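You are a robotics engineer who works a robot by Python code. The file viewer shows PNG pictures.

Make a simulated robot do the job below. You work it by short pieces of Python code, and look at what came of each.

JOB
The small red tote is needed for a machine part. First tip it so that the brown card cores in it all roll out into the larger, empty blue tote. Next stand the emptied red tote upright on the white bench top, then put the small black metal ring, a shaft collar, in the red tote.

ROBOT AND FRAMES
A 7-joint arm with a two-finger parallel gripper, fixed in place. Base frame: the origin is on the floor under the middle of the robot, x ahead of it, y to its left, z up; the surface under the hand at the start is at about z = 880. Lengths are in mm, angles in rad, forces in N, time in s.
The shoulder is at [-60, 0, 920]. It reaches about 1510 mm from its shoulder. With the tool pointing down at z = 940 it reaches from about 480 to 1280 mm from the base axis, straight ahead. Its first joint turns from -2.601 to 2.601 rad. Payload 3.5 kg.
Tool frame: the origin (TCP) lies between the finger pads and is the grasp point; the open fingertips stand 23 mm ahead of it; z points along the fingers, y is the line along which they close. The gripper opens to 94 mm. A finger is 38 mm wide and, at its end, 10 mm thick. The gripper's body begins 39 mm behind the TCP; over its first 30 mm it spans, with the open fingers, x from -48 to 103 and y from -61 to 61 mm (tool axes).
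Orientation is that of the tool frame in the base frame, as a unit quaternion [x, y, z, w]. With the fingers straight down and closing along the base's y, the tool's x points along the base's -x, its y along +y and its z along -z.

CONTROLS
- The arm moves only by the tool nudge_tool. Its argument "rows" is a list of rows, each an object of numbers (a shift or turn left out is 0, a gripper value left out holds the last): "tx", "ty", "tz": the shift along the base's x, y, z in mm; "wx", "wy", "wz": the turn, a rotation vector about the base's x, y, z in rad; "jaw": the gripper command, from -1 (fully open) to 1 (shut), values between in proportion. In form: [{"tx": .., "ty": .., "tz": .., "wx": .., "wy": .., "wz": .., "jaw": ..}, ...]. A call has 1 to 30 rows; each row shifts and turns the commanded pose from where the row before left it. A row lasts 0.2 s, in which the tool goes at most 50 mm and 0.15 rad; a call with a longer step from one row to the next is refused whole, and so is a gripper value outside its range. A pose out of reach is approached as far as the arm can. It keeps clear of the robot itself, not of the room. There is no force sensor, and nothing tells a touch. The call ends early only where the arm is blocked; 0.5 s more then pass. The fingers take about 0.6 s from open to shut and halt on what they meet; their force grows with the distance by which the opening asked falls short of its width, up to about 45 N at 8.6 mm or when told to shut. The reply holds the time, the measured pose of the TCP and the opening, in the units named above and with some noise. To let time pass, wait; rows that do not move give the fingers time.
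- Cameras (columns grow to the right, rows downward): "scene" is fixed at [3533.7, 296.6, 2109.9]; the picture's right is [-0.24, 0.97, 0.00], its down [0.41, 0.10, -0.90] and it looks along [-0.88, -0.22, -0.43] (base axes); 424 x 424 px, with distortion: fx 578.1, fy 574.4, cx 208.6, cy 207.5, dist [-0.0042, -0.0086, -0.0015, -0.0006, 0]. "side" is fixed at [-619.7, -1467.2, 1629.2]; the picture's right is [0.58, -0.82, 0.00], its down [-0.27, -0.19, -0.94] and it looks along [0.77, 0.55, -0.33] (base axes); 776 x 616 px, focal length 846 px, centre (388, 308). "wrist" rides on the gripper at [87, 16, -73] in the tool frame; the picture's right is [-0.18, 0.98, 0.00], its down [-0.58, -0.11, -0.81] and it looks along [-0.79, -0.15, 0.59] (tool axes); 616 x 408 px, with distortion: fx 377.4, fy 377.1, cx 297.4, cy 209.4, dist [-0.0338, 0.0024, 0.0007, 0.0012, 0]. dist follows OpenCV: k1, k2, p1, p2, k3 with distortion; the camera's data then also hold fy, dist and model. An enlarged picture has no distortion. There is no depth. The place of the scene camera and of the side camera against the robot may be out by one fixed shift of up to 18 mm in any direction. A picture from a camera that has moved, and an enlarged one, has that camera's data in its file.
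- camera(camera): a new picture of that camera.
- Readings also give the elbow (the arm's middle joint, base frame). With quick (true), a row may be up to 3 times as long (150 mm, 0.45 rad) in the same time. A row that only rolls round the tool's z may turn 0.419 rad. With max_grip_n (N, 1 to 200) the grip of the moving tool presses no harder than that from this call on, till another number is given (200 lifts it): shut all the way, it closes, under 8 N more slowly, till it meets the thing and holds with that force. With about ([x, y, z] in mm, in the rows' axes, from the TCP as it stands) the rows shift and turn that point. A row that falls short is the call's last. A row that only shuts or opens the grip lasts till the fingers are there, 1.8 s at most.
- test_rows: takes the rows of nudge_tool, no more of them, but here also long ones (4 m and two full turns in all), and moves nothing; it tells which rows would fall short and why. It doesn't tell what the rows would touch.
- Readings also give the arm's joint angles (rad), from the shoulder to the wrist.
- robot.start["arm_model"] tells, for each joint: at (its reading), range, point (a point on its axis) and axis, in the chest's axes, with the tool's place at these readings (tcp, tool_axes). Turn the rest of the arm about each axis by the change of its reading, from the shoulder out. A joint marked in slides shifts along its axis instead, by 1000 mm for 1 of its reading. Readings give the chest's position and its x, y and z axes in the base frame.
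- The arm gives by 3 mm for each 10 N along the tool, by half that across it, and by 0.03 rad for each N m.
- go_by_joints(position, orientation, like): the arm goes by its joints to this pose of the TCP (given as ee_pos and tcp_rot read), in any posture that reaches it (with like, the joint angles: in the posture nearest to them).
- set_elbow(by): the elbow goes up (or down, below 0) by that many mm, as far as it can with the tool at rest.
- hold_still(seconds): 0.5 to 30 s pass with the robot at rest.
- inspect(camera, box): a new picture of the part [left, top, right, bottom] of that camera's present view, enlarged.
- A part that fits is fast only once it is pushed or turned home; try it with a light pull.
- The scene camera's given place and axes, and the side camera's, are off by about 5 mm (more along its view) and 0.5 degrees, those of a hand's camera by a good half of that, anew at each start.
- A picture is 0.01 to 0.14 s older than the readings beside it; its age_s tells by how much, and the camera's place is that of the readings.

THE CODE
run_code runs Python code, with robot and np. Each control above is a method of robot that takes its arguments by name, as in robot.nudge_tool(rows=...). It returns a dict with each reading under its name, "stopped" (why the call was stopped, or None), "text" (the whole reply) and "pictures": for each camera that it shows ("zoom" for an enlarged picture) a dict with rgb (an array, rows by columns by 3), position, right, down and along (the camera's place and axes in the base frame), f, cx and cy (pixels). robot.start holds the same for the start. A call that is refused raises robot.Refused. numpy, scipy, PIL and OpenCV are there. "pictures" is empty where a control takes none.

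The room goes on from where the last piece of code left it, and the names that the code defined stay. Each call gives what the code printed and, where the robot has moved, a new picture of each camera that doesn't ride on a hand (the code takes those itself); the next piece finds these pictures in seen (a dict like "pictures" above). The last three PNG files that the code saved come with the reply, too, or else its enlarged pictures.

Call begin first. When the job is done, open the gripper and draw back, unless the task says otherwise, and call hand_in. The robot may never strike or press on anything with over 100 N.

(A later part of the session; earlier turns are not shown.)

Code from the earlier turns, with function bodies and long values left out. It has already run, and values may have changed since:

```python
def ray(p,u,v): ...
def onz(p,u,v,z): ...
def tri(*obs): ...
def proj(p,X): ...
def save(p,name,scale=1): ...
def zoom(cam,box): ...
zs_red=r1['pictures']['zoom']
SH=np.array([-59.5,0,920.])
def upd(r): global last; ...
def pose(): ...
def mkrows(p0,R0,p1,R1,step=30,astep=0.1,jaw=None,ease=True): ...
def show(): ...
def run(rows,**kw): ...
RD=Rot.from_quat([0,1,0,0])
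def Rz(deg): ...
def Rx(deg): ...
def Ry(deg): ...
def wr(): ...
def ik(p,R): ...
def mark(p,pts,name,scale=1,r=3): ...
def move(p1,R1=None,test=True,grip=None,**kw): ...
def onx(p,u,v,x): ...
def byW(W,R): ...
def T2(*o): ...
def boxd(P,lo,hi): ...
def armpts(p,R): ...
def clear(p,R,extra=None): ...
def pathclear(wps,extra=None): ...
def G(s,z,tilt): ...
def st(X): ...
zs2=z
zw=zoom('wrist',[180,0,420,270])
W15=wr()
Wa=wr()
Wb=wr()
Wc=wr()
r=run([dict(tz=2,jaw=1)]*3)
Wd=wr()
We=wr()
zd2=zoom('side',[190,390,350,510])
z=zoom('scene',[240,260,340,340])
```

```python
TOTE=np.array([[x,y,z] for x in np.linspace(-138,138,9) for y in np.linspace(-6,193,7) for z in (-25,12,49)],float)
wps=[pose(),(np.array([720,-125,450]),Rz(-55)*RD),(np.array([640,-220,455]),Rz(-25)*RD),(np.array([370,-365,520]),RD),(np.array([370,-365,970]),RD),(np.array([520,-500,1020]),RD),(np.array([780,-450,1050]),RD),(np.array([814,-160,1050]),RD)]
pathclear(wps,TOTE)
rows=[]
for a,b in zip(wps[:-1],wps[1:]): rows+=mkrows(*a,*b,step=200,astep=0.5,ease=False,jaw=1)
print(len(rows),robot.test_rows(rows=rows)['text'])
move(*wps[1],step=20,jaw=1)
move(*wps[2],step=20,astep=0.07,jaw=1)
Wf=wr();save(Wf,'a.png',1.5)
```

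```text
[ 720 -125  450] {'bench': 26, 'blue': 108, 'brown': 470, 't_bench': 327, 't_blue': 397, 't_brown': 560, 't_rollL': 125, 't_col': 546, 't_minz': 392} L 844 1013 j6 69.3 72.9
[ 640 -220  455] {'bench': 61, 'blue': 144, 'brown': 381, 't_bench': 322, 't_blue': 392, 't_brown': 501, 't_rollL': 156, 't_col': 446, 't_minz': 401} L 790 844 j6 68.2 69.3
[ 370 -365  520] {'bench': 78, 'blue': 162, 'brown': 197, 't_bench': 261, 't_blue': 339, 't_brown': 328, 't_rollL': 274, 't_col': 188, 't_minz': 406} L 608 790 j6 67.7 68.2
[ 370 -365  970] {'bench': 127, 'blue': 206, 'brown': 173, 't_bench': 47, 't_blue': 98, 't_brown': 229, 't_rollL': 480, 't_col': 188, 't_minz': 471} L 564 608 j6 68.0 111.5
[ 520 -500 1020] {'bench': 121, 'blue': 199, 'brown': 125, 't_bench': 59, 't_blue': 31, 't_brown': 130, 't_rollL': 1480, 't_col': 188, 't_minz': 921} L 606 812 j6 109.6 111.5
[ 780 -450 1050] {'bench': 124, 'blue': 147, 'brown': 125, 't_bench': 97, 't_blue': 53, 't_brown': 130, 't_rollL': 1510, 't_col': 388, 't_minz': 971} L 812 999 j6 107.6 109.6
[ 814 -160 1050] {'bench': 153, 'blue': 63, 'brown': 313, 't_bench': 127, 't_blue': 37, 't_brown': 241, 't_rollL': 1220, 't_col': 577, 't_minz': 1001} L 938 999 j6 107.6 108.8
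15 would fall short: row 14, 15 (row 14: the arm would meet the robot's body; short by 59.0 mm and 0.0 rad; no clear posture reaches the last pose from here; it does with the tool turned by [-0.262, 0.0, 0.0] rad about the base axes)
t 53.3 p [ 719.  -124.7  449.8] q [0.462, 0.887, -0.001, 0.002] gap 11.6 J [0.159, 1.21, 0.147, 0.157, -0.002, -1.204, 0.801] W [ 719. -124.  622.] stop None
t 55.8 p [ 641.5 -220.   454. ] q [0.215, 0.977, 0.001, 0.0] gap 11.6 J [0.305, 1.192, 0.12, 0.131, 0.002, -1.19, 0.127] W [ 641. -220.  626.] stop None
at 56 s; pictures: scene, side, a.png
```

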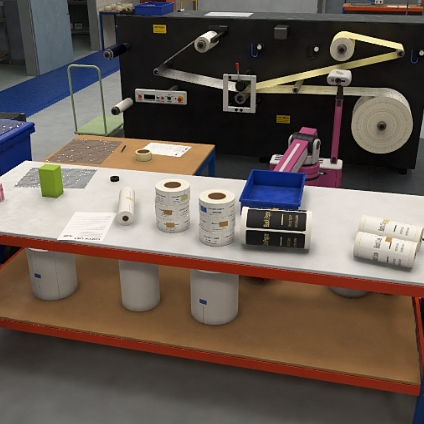

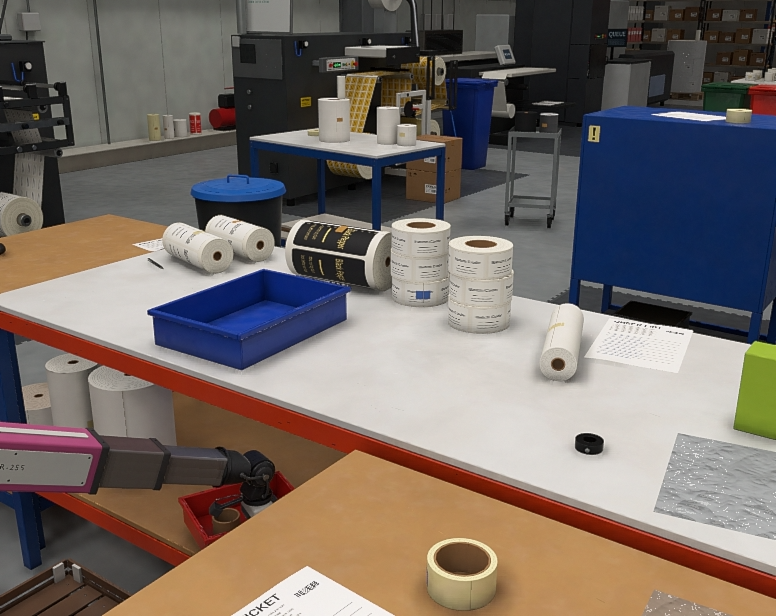

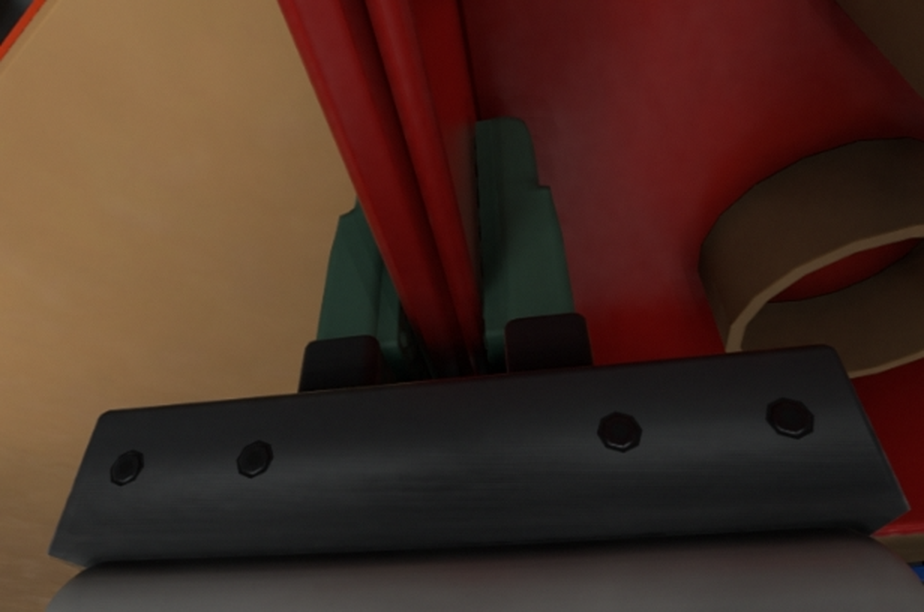

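```python
move([370,-365,520],RD,step=25,astep=0.07,jaw=1)
move([370,-365,680],RD,step=25,jaw=1)
Wf=wr();save(Wf,'a.png',1.5)
```

```text
t 59.3 p [ 368.7 -366.8  520.5] q [0.001, 1.0, 0.001, 0.001] gap 11.6 J [0.707, 1.189, 0.03, 0.038, 0.002, -1.187, -0.705] W [ 368. -367.  692.] stop None
t 61.5 p [ 370.5 -364.4  679.3] q [0.002, 1.0, 0.001, 0.001] gap 11.6 J [0.702, 1.452, 0.01, 0.017, 0.002, -1.452, -0.698] W [ 370. -365.  851.] stop None
at 61 s; pictures: scene, side, a.png
```

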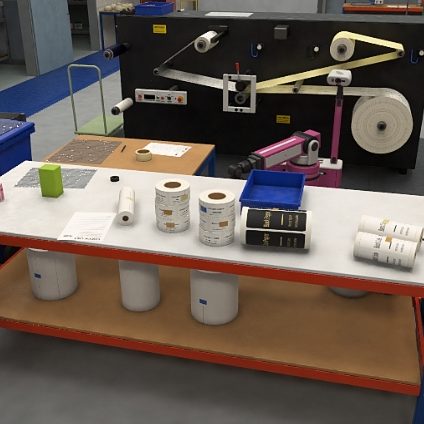

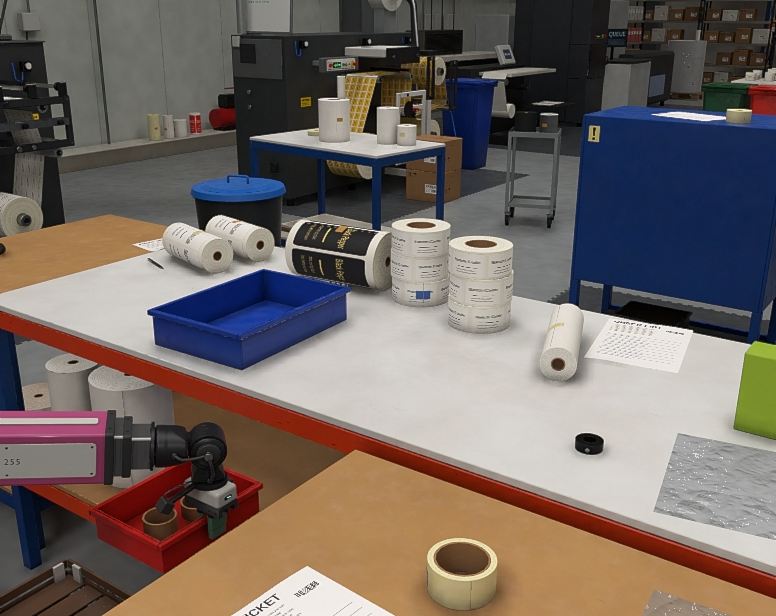

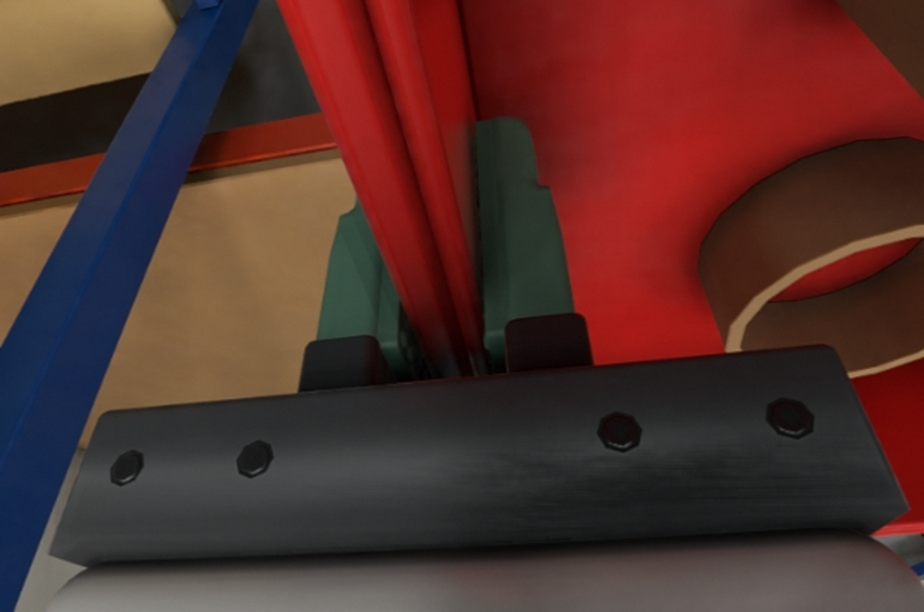

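```python
BROWN=([-150,-1600,740],[540,-570,840])
TOTE=np.array([[x,y,z] for x in np.linspace(-138,138,19) for y in np.linspace(-6,193,14) for z in (-25,12,49)],float)
def toteboom(p,R):
    M=R.as_matrix();W=np.array(p)-172*M[:,2];d=W-SH;L=np.linalg.norm(d);b=d/L
    l=np.cross([0,0,1],b);l/=np.linalg.norm(l);u=np.cross(b,l)
    Q=(np.array(p)+TOTE@M.T-SH)@np.array([b,l,u]).T
    return min(boxd(Q,[0,-44,-54],[425,44,54]).min(),boxd(Q,[425,-37,-46],[L-60,37,46]).min())
_clear=clear
def clear(p,R,extra=None):
    o=_clear(p,R,extra)
    if extra is not None:
        o['t_boom']=toteboom(p,R);o.pop('t_rollL');o.pop('t_col')
    return o
A=np.array
wps=[pose(),(A([375,-430,740]),RD),(A([375,-430,950]),RD),(A([520,-520,985]),RD),(A([800,-490,1010]),RD),(A([820,-470,1040]),Ry(-4)*RD),(A([814,-160,1045]),Ry(-4)*RD)]
pathclear(wps,TOTE)
rows=[]
for a,b in zip(wps[:-1],wps[1:]): rows+=mkrows(*a,*b,step=100,astep=0.5,ease=False,jaw=1)
print(len(rows),robot.test_rows(rows=rows)['text'])
```

```text
[ 375 -430  740] {'bench': 124, 'blue': 221, 'brown': 78, 't_bench': 55, 't_blue': 143, 't_brown': 134, 't_minz': 630, 't_boom': 95} L 568 611 j6 83.0 89.3
[ 375 -430  950] {'bench': 127, 'blue': 236, 'brown': 77, 't_bench': 42, 't_blue': 94, 't_brown': 133, 't_minz': 691, 't_boom': 12} L 611 644 j6 89.3 108.3
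[ 520 -520  985] {'bench': 89, 'blue': 227, 'brown': 111, 't_bench': 36, 't_blue': 65, 't_brown': 105, 't_minz': 901, 't_boom': 12} L 644 814 j6 106.9 108.3
[ 800 -490 1010] {'bench': 89, 'blue': 135, 'brown': 122, 't_bench': 62, 't_blue': 79, 't_brown': 105, 't_minz': 936, 't_boom': 30} L 814 1023 j6 104.8 106.9
[ 820 -470 1040] {'bench': 113, 'blue': 135, 'brown': 272, 't_bench': 87, 't_blue': 61, 't_brown': 187, 't_minz': 961, 't_boom': 49} L 1023 1029 j6 102.9 104.8
[ 814 -160 1045] {'bench': 141, 'blue': 54, 'brown': 303, 't_bench': 107, 't_blue': 18, 't_brown': 223, 't_minz': 981, 't_boom': 56} L 925 1029 j6 102.9 104.8
14 every row is in reach
at 61 s; pictures: scene, side
```

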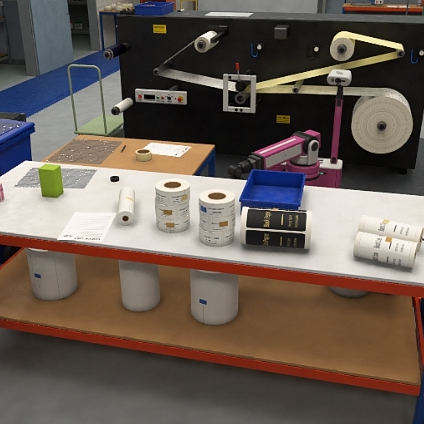

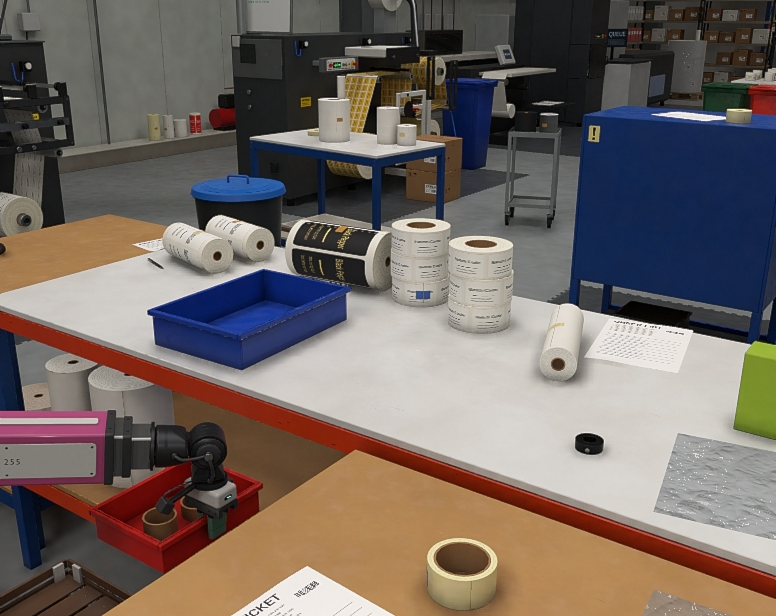

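```python
R8=Ry(-8)*RD
wps=[pose(),(A([375,-440,750]),R8),(A([375,-440,950]),R8),(A([500,-520,980]),R8),(A([800,-490,1030]),Ry(-5)*RD)]
pathclear(wps,TOTE)
move(*wps[1],step=25,astep=0.05,jaw=1)
move(*wps[2],step=25,jaw=1)
z=zoom('side',[50,230,400,500]);save(z,'a.png',1.5)
z=zoom('scene',[190,90,330,210]);save(z,'b.png',2)
```

```text
[ 375 -440  750] {'bench': 126, 'blue': 221, 'brown': 68, 't_bench': 47, 't_blue': 128, 't_brown': 124, 't_minz': 630, 't_boom': 103} L 568 602 j6 83.0 84.6
[ 375 -440  950] {'bench': 137, 'blue': 247, 'brown': 67, 't_bench': 36, 't_blue': 92, 't_brown': 123, 't_minz': 682, 't_boom': 32} L 602 634 j6 84.6 102.9
[ 500 -520  980] {'bench': 91, 'blue': 240, 'brown': 104, 't_bench': 53, 't_blue': 71, 't_brown': 84, 't_minz': 882, 't_boom': 32} L 634 781 j6 101.3 102.9
[ 800 -490 1030] {'bench': 90, 'blue': 148, 'brown': 114, 't_bench': 63, 't_blue': 79, 't_brown': 84, 't_minz': 912, 't_boom': 51} L 781 1016 j6 101.3 101.7
t 63.4 p [ 375.4 -439.1  750.8] q [-0.001, 0.998, -0.006, 0.068] gap 11.6 J [0.813, 1.574, 0.026, 0.035, 0.093, -1.475, -0.82] W [ 352. -437.  921.] stop None
t 66.4 p [ 376.4 -438.7  951.3] q [-0.001, 0.998, 0.002, 0.07] gap 11.6 J [0.815, 1.895, 0.044, 0.052, 0.106, -1.801, -0.789] W [ 352. -439. 1122.] stop None
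at 66 s; pictures: scene, side, a.png, b.png
```

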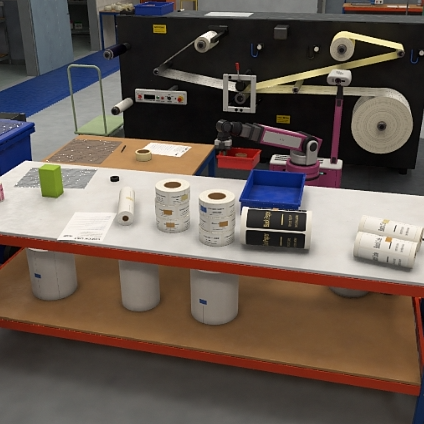

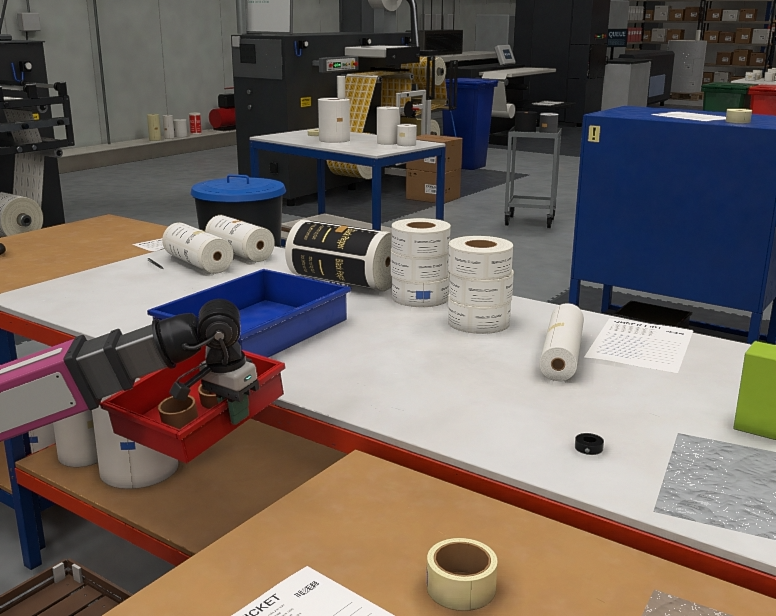

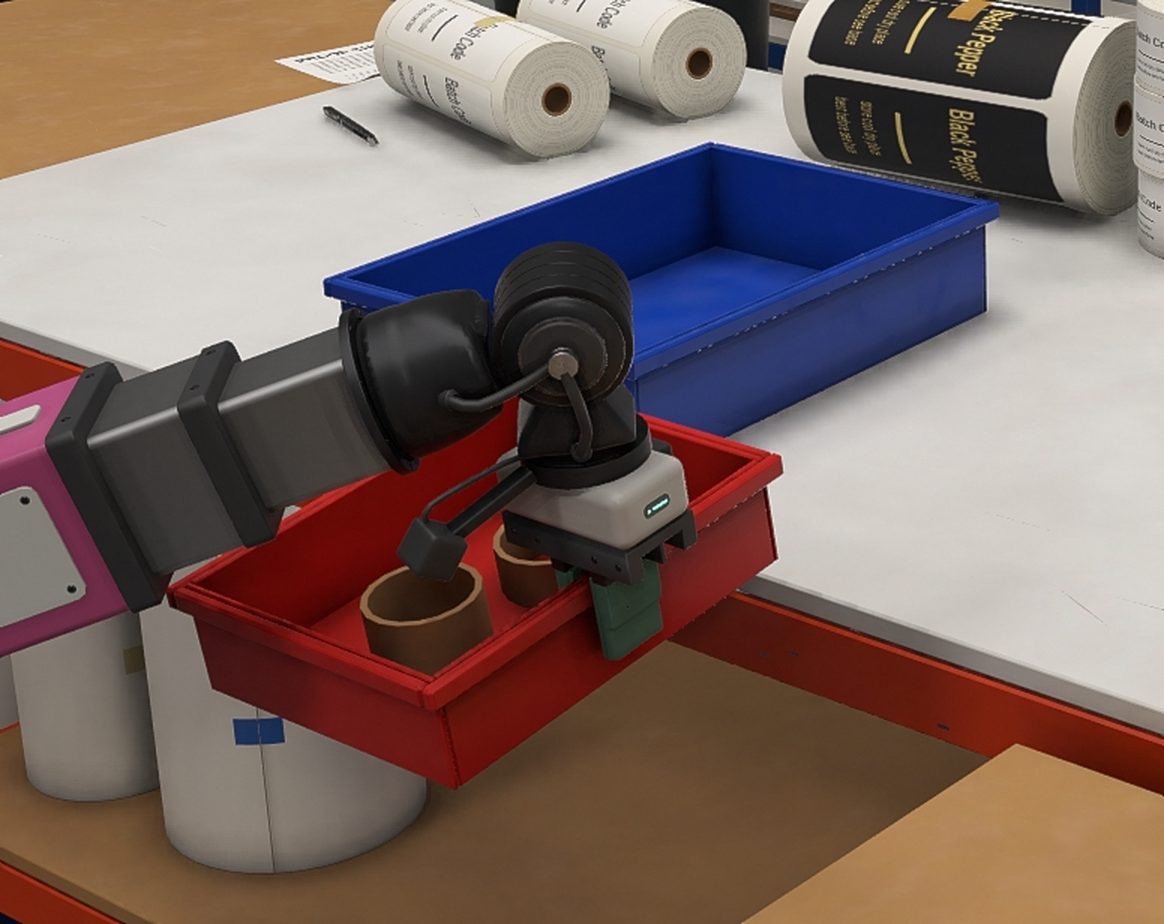

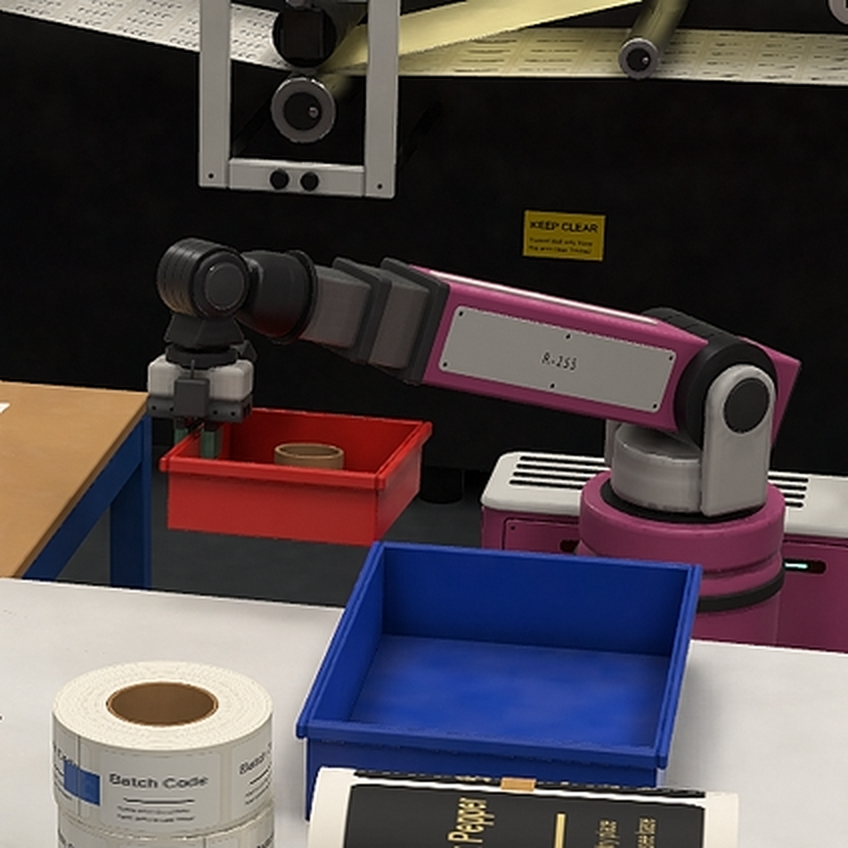

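```python
move(*wps[3],step=25,jaw=1)
move(*wps[4],step=25,jaw=1)
def pour(th,low=992,lipy=None,x=814):
    lean=-5*max(0,1-th/45)
    R=Ry(lean)*Rx(-th)*RD;M=R.as_matrix()
    Q=TOTE@M.T
    if lipy is None: lipy=np.interp(th,[0,45,90,120,140],[20,-20,-85,-95,-95])
    lip=M@np.array([0,183,-25.])
    return np.array([x,lipy-lip[1],low-Q[:,2].min()]),R
pw=[pose(),(A([814,-470,1053]),Ry(-5)*RD)]+[pour(t) for t in (0,15,30,45,60,75,90,100,110,120)]+[pour(130,1005),pour(140,1030)]
pathclear(pw,TOTE)
rows=[]
for a,b in zip(pw[:-1],pw[1:]): rows+=mkrows(*a,*b,step=100,astep=0.5,ease=False,jaw=1)
print(len(rows),robot.test_rows(rows=rows)['text'])
```

```text
t 68.7 p [ 499.3 -520.7  977.6] q [-0.001, 0.998, 0.002, 0.07] gap 11.6 J [0.771, 1.868, 0.117, 0.126, 0.101, -1.77, -0.749] W [ 475. -521. 1148.] stop None
t 72.1 p [ 803.1 -491.4 1030.4] q [-0.001, 0.999, -0.001, 0.045] gap 11.6 J [0.525, 1.854, 0.236, 0.243, 0.044, -1.773, -0.515] W [ 788. -491. 1202.] stop None
[ 814 -470 1053] {'bench': 131, 'blue': 147, 'brown': 278, 't_bench': 94, 't_blue': 65, 't_brown': 197, 't_minz': 968, 't_boom': 56} L 1019 1025 j6 101.5 102.9
[ 814. -163. 1053.] {'bench': 154, 'blue': 64, 'brown': 309, 't_bench': 118, 't_blue': 28, 't_brown': 227, 't_minz': 992, 't_boom': 56} L 925 1025 j6 102.9 104.3
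[ 814. -177. 1097.] {'bench': 154, 'blue': 64, 'brown': 473, 't_bench': 117, 't_blue': 27, 't_brown': 448, 't_minz': 991, 't_boom': 51} L 925 939 j6 104.3 105.3
[ 814. -178. 1135.] {'bench': 185, 'blue': 95, 'brown': 487, 't_bench': 116, 't_blue': 26, 't_brown': 448, 't_minz': 990, 't_boom': 46} L 939 947 j6 105.1 105.4
[ 814. -167. 1163.] {'bench': 211, 'blue': 121, 'brown': 515, 't_bench': 116, 't_blue': 26, 't_brown': 462, 't_minz': 990, 't_boom': 46} L 947 948 j6 103.8 105.1
[ 814. -155. 1184.] {'bench': 224, 'blue': 142, 'brown': 530, 't_bench': 116, 't_blue': 26, 't_brown': 486, 't_minz': 990, 't_boom': 48} L 941 948 j6 100.4 103.8
[ 814. -135. 1191.] {'bench': 205, 'blue': 138, 'brown': 542, 't_bench': 116, 't_blue': 26, 't_brown': 482, 't_minz': 990, 't_boom': 62} L 929 941 j6 96.9 100.4
[ 814. -110. 1185.] {'bench': 175, 'blue': 104, 'brown': 552, 't_bench': 116, 't_blue': 26, 't_brown': 458, 't_minz': 990, 't_boom': 80} L 915 929 j6 93.9 96.9
[ 814.  -81. 1186.] {'bench': 158, 'blue': 84, 'brown': 559, 't_bench': 117, 't_blue': 27, 't_brown': 458, 't_minz': 991, 't_boom': 95} L 909 915 j6 92.9 93.9
[ 814.  -53. 1182.] {'bench': 136, 'blue': 60, 'brown': 566, 't_bench': 117, 't_blue': 27, 't_brown': 459, 't_minz': 991, 't_boom': 90} L 903 909 j6 92.1 92.9
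[ 814.  -25. 1172.] {'bench': 112, 'blue': 33, 'brown': 571, 't_bench': 117, 't_blue': 27, 't_brown': 462, 't_minz': 991, 't_boom': 87} L 898 903 j6 91.6 92.1
[ 814.    3. 1169.] {'bench': 94, 'blue': 14, 'brown': 575, 't_bench': 118, 't_blue': 28, 't_brown': 467, 't_minz': 992, 't_boom': 86} L 895 898 j6 90.9 91.6
[ 814.   29. 1173.] {'bench': 83, 'blue': 1, 'brown': 577, 't_bench': 130, 't_blue': 40, 't_brown': 483, 't_minz': 1004, 't_boom': 86} L 893 895 j6 89.8 90.9
16 would fall short: row 7, 8, 9, 10, 11, 12, 13, 14, 15, 16 (row 7: the arm would meet the robot's body; short by 32.0 mm and 0.227 rad; another posture of the arm reaches the last pose)
at 72 s; pictures: scene, side
```

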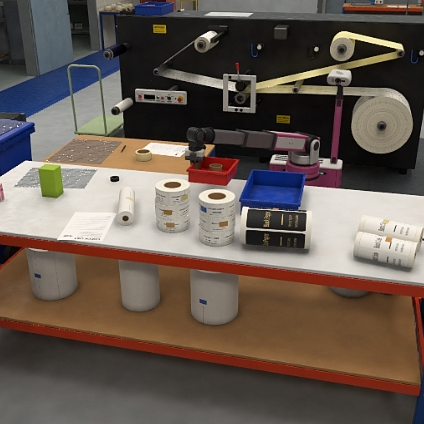

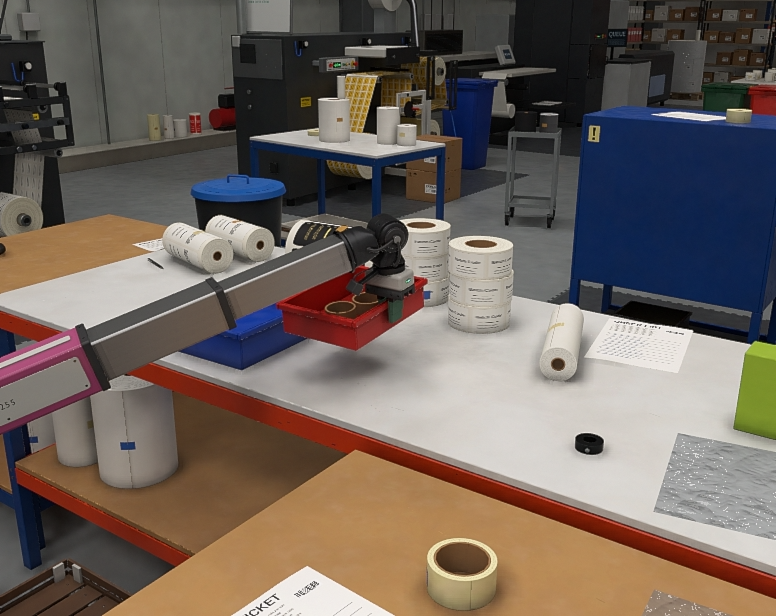

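```python
def pour(th,low=992,lipy=None,x=814):
    lean=np.interp(th,[0,15,45,90],[-7,-9,-9,0])
    R=Rx(-th)*Ry(lean)*RD;M=R.as_matrix()
    Q=TOTE@M.T
    if lipy is None: lipy=np.interp(th,[0,45,90,120,140],[20,-20,-85,-95,-95])
    lip=M@np.array([0,183,-25.])
    return np.array([x,lipy-lip[1],low-Q[:,2].min()]),R
pw=[pose(),(A([814,-470,1058]),Ry(-7)*RD)]+[pour(t) for t in (0,15,30,45,60,75,90,100,110,120)]+[pour(130,1015),pour(140,1050)]
pathclear(pw,TOTE)
rows=[]
for a,b in zip(pw[:-1],pw[1:]): rows+=mkrows(*a,*b,step=100,astep=0.5,ease=False,jaw=1)
print(len(rows),robot.test_rows(rows=rows)['text'])
```

```text
[ 814 -470 1058] {'bench': 131, 'blue': 148, 'brown': 278, 't_bench': 94, 't_blue': 65, 't_brown': 197, 't_minz': 968, 't_boom': 60} L 1019 1021 j6 101.4 101.5
[ 814. -163. 1057.] {'bench': 158, 'blue': 68, 'brown': 309, 't_bench': 118, 't_blue': 28, 't_brown': 229, 't_minz': 992, 't_boom': 61} L 921 1021 j6 101.4 102.7
[ 814. -176. 1110.] {'bench': 158, 'blue': 68, 'brown': 475, 't_bench': 117, 't_blue': 27, 't_brown': 446, 't_minz': 991, 't_boom': 64} L 921 927 j6 100.6 102.7
[ 814. -177. 1149.] {'bench': 195, 'blue': 105, 'brown': 494, 't_bench': 116, 't_blue': 26, 't_brown': 446, 't_minz': 990, 't_boom': 64} L 927 931 j6 98.9 100.6
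[ 814. -167. 1178.] {'bench': 224, 'blue': 134, 'brown': 516, 't_bench': 116, 't_blue': 26, 't_brown': 456, 't_minz': 990, 't_boom': 65} L 928 931 j6 96.1 98.9
[ 814. -155. 1191.] {'bench': 232, 'blue': 155, 'brown': 532, 't_bench': 116, 't_blue': 26, 't_brown': 478, 't_minz': 990, 't_boom': 71} L 927 928 j6 95.1 96.1
[ 814. -135. 1193.] {'bench': 208, 'blue': 141, 'brown': 543, 't_bench': 116, 't_blue': 26, 't_brown': 477, 't_minz': 990, 't_boom': 77} L 921 927 j6 94.2 95.1
[ 814. -110. 1185.] {'bench': 175, 'blue': 104, 'brown': 552, 't_bench': 116, 't_blue': 26, 't_brown': 458, 't_minz': 990, 't_boom': 87} L 915 921 j6 93.9 94.2
[ 814.  -81. 1186.] {'bench': 158, 'blue': 84, 'brown': 559, 't_bench': 117, 't_blue': 27, 't_brown': 458, 't_minz': 991, 't_boom': 95} L 909 915 j6 92.9 93.9
[ 814.  -53. 1182.] {'bench': 136, 'blue': 60, 'brown': 566, 't_bench': 117, 't_blue': 27, 't_brown': 459, 't_minz': 991, 't_boom': 90} L 903 909 j6 92.1 92.9
[ 814.  -25. 1172.] {'bench': 112, 'blue': 33, 'brown': 571, 't_bench': 117, 't_blue': 27, 't_brown': 462, 't_minz': 991, 't_boom': 87} L 898 903 j6 91.6 92.1
[ 814.    3. 1179.] {'bench': 101, 'blue': 21, 'brown': 575, 't_bench': 118, 't_blue': 28, 't_brown': 467, 't_minz': 992, 't_boom': 87} L 896 898 j6 90.5 91.6
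[ 814.   29. 1193.] {'bench': 96, 'blue': 16, 'brown': 578, 't_bench': 140, 't_blue': 50, 't_brown': 487, 't_minz': 1014, 't_boom': 87} L 896 896 j6 88.8 90.5
16 every row is in reach
at 72 s; pictures: scene, side
```

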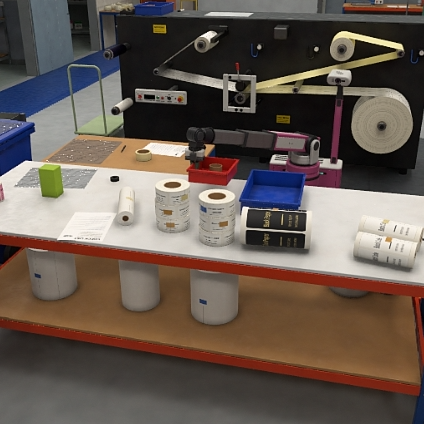

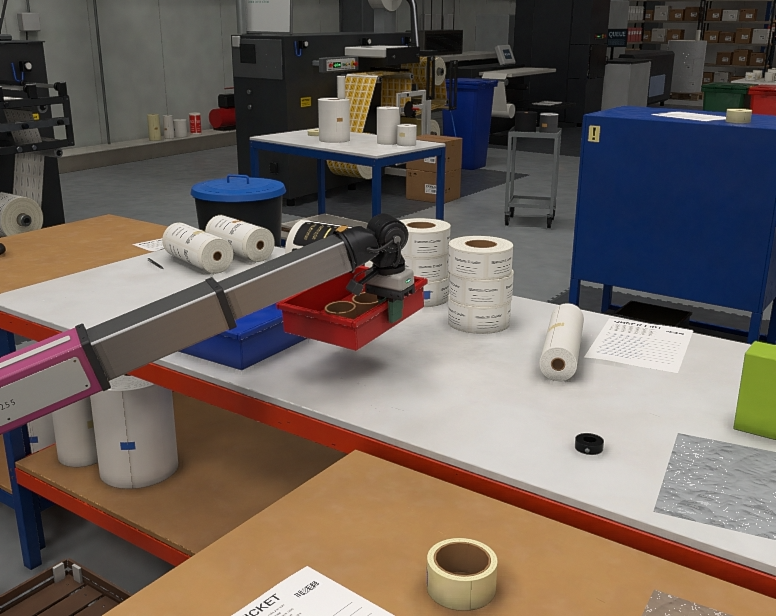

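```python
move(*pw[1],step=20,jaw=1)
move(*pour(0),step=25,jaw=1)
za=zoom('scene',[220,110,330,220])
def through(ws,step=15,astep=0.06):
    rows=[];ws=[pose()]+ws
    for a,b in zip(ws[:-1],ws[1:]): rows+=mkrows(*a,*b,step=step,astep=astep,ease=False,jaw=1)
    r=run(rows);p,R=pose();e=np.linalg.norm(p-ws[-1][0]);a=(R*ws[-1][1].inv()).magnitude()
    if e>6 or a>0.04: print(r['text']);raise RuntimeError('short %.1f %.3f'%(e,a))
through([pour(15),pour(30),pour(45)])
zb=zoom('scene',[220,110,330,220])
save(np.hstack([za['rgb'],zb['rgb']]),'a.png',1.7)
z=zoom('side',[110,170,390,390]);save(z,'b.png',1.3)
```

```text
t 73.4 p [ 812.6 -471.5 1058.9] q [0.003, 0.998, 0.0, 0.059] gap 11.6 J [0.504, 1.88, 0.237, 0.244, 0.058, -1.777, -0.483] W [ 792. -471. 1230.] stop None
t 77.2 p [ 813.3 -161.  1055.6] q [0.0, 0.998, 0.0, 0.061] gap 11.6 J [0.187, 1.913, 0.187, 0.194, 0.023, -1.791, -0.182] W [ 792. -161. 1226.] stop None
t 80.6 p [ 813.2 -170.2 1179.6] q [-0.031, 0.922, -0.379, 0.073] gap 11.6 J [0.058, 1.993, 0.192, 0.197, -0.761, -1.679, -0.337] W [ 786.  -51. 1300.] stop None
at 81 s; pictures: scene, side, a.png, b.png
```

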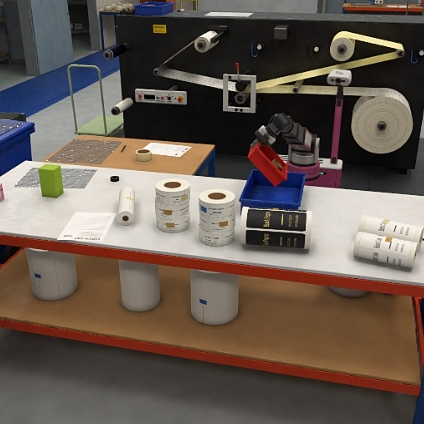

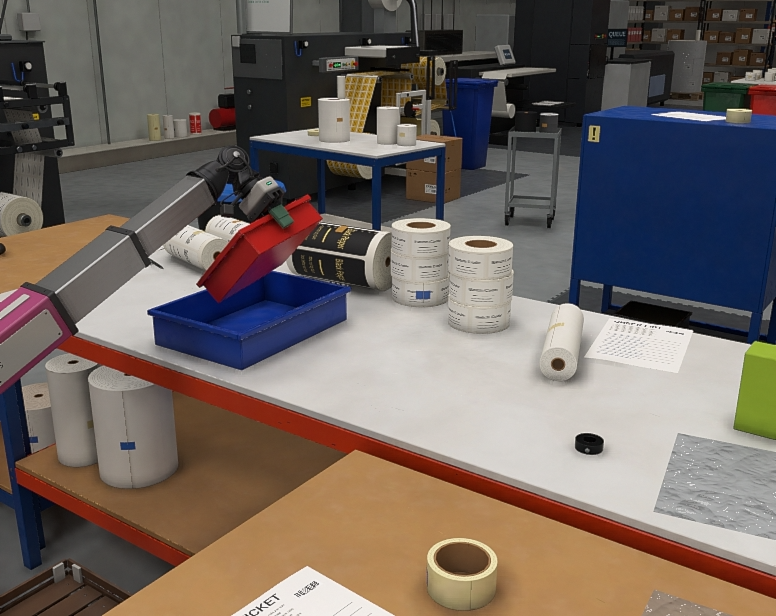

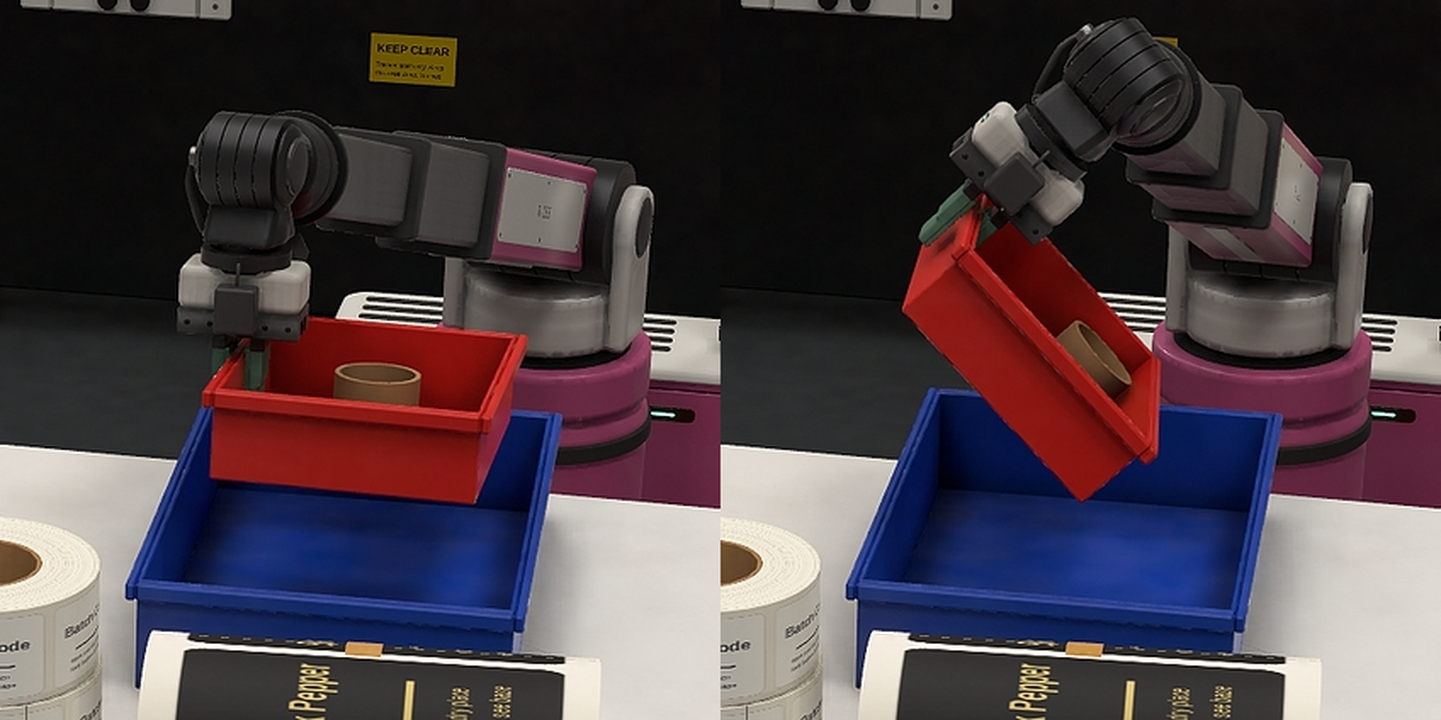

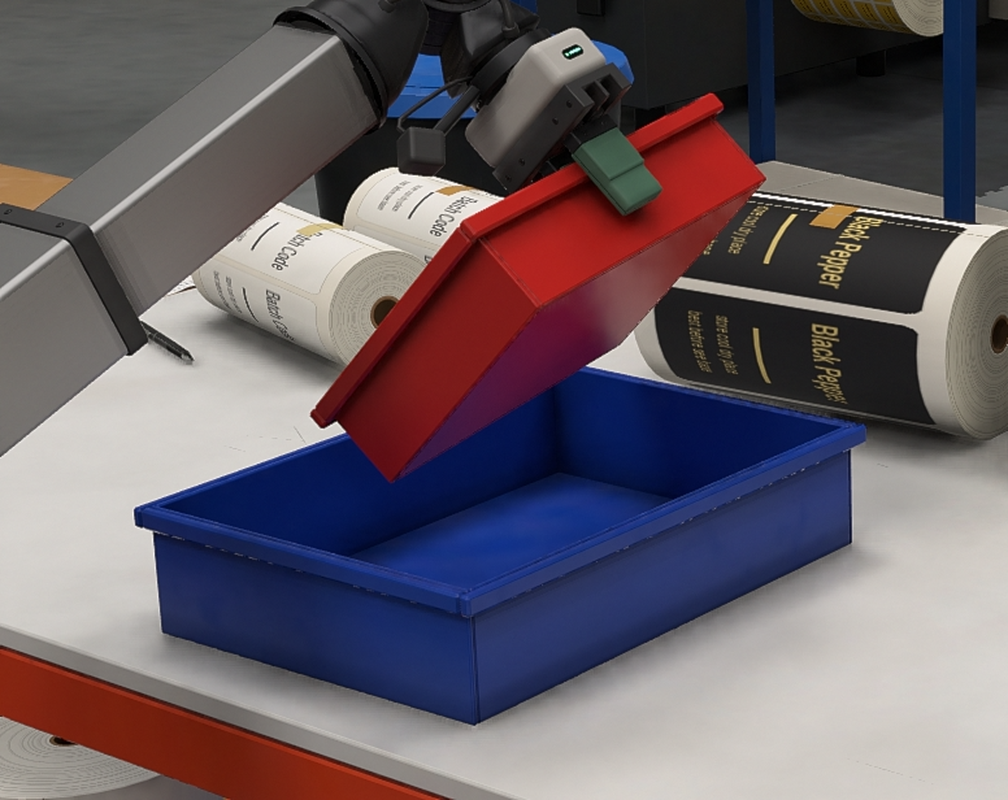

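```python
pathclear([pose(),pour(60,985),pour(75,978),pour(90,975,-95),pour(105,975,-100),pour(112,980,-100),pour(120,992,-100)],TOTE)
through([pour(60,985),pour(75,978),pour(90,975,-95)])
za=zoom('scene',[220,110,330,220])
through([pour(105,975,-100)],astep=0.04)
zb=zoom('scene',[220,110,330,220])
save(np.hstack([za['rgb'],zb['rgb']]),'a.png',1.7)
z=zoom('side',[110,170,390,390]);save(z,'b.png',1.3)
```

```text
[ 814. -155. 1184.] {'bench': 228, 'blue': 157, 'brown': 531, 't_bench': 111, 't_blue': 21, 't_brown': 476, 't_minz': 985, 't_boom': 71} L 924 929 j6 94.9 96.1
[ 814. -135. 1179.] {'bench': 200, 'blue': 132, 'brown': 542, 't_bench': 103, 't_blue': 13, 't_brown': 473, 't_minz': 977, 't_boom': 78} L 917 924 j6 94.0 94.9
[ 814. -120. 1168.] {'bench': 165, 'blue': 92, 'brown': 551, 't_bench': 100, 't_blue': 10, 't_brown': 444, 't_minz': 974, 't_boom': 88} L 910 917 j6 93.3 94.0
[ 814.  -77. 1168.] {'bench': 137, 'blue': 61, 'brown': 555, 't_bench': 99, 't_blue': 9, 't_brown': 443, 't_minz': 973, 't_boom': 93} L 901 910 j6 92.1 93.3
[ 814.  -55. 1168.] {'bench': 124, 'blue': 47, 'brown': 565, 't_bench': 101, 't_blue': 11, 't_brown': 446, 't_minz': 975, 't_boom': 90} L 899 901 j6 91.8 92.1
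[ 814.  -30. 1172.] {'bench': 112, 'blue': 33, 'brown': 569, 't_bench': 106, 't_blue': 16, 't_brown': 452, 't_minz': 980, 't_boom': 88} L 897 899 j6 91.3 91.8
t 84.0 p [ 815.8 -115.3 1167.2] q [0.0, -0.705, 0.71, 0.0] gap 11.6 J [-0.063, 1.845, 0.183, 0.188, -1.593, -1.63, -0.276] W [ 816.   57. 1166.] stop None
t 85.9 p [ 813.2  -76.4 1167.4] q [-0.001, -0.608, 0.794, 0.0] gap 11.6 J [-0.101, 1.799, 0.178, 0.183, -1.848, -1.607, -0.246] W [ 813.   90. 1123.] stop None
at 86 s; pictures: scene, side, a.png, b.png
```

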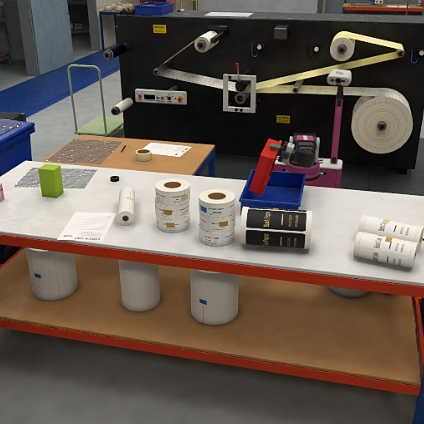

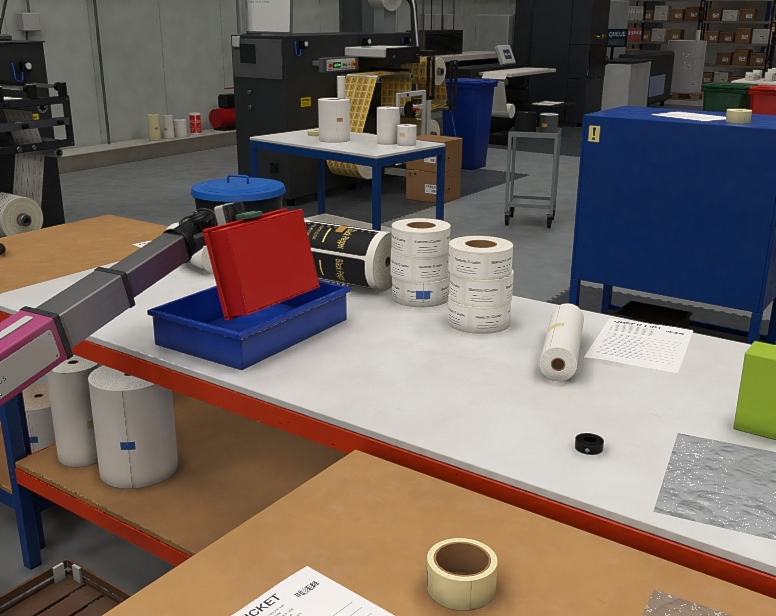

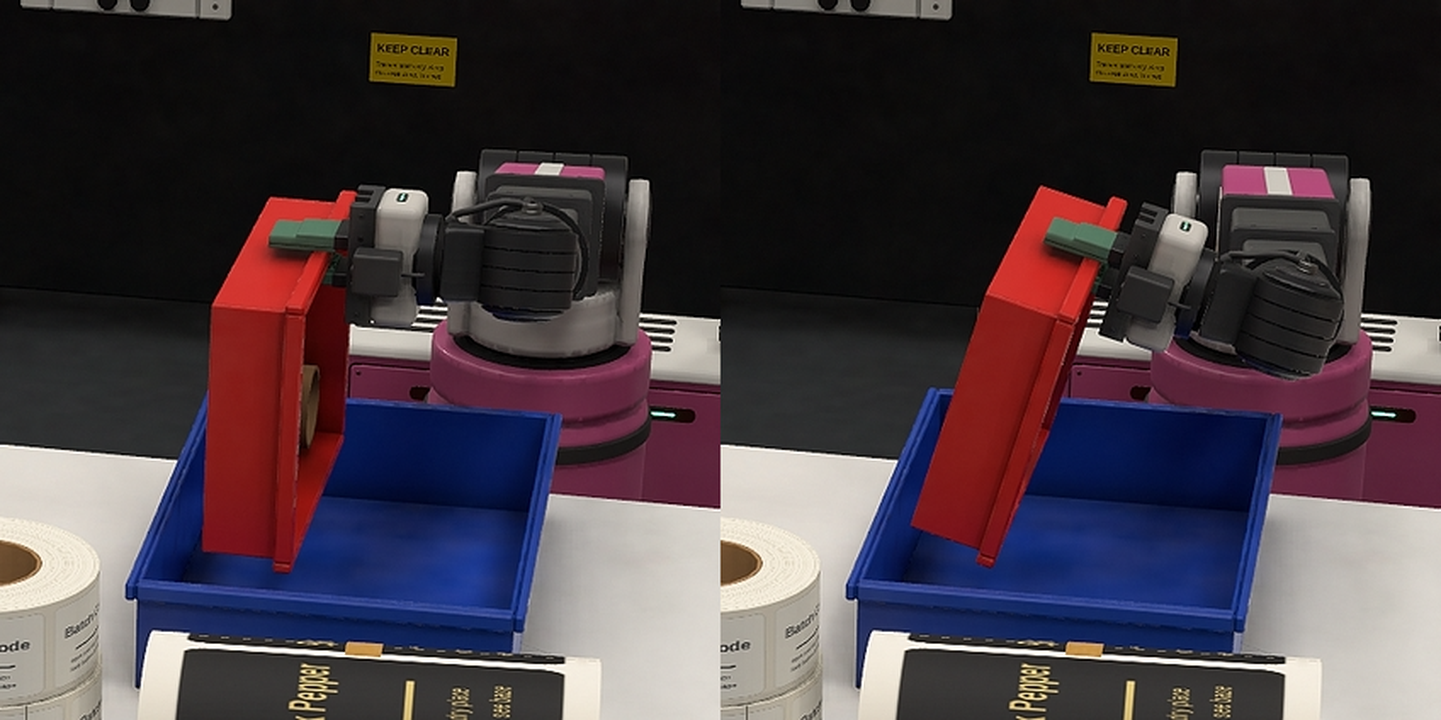

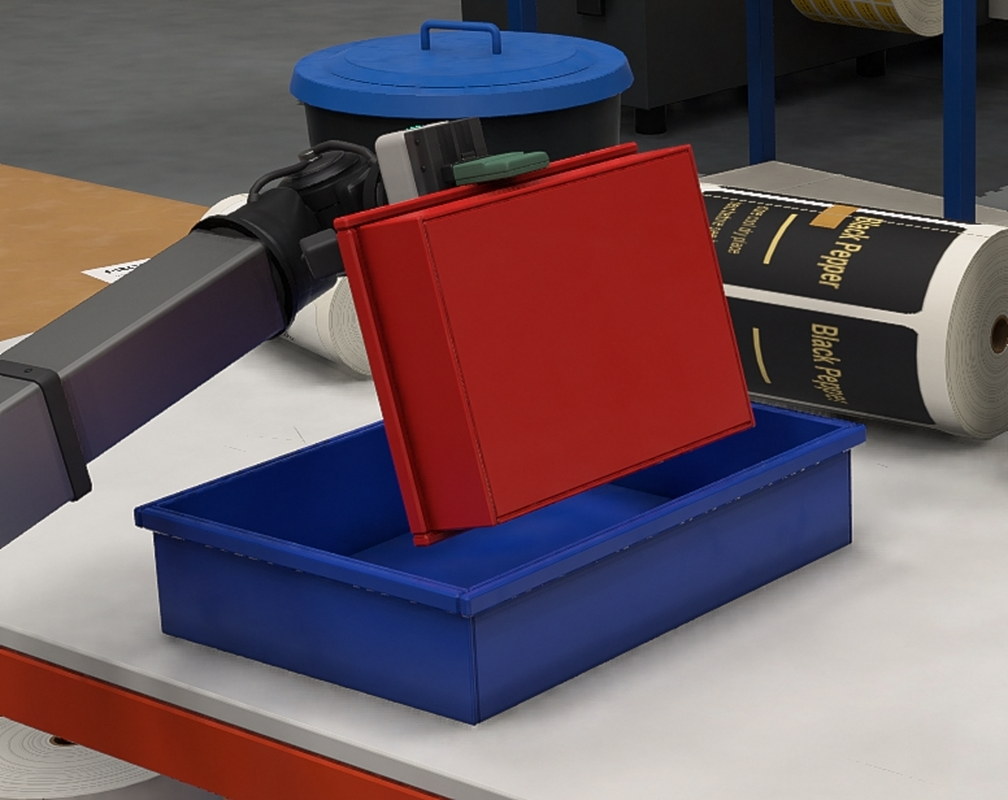

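```python
through([pour(112,978,-100),pour(122,990,-98)],astep=0.03)
upd(robot.hold_still(seconds=1.5))
zb=zoom('scene',[220,110,330,220]);save(zb,'a.png',2)
z=zoom('side',[110,170,390,390]);save(z,'b.png',1.3)
save(wr(),'c.png',1.5)
```

```text
t 88.5 p [ 813.2  -22.9 1168.1] q [0.001, -0.488, 0.873, 0.0] gap 11.6 J [-0.14, 1.749, 0.176, 0.182, -2.136, -1.593, -0.227] W [ 813.  124. 1078.] stop None
at 90 s; pictures: scene, side, a.png, b.png, c.png
```

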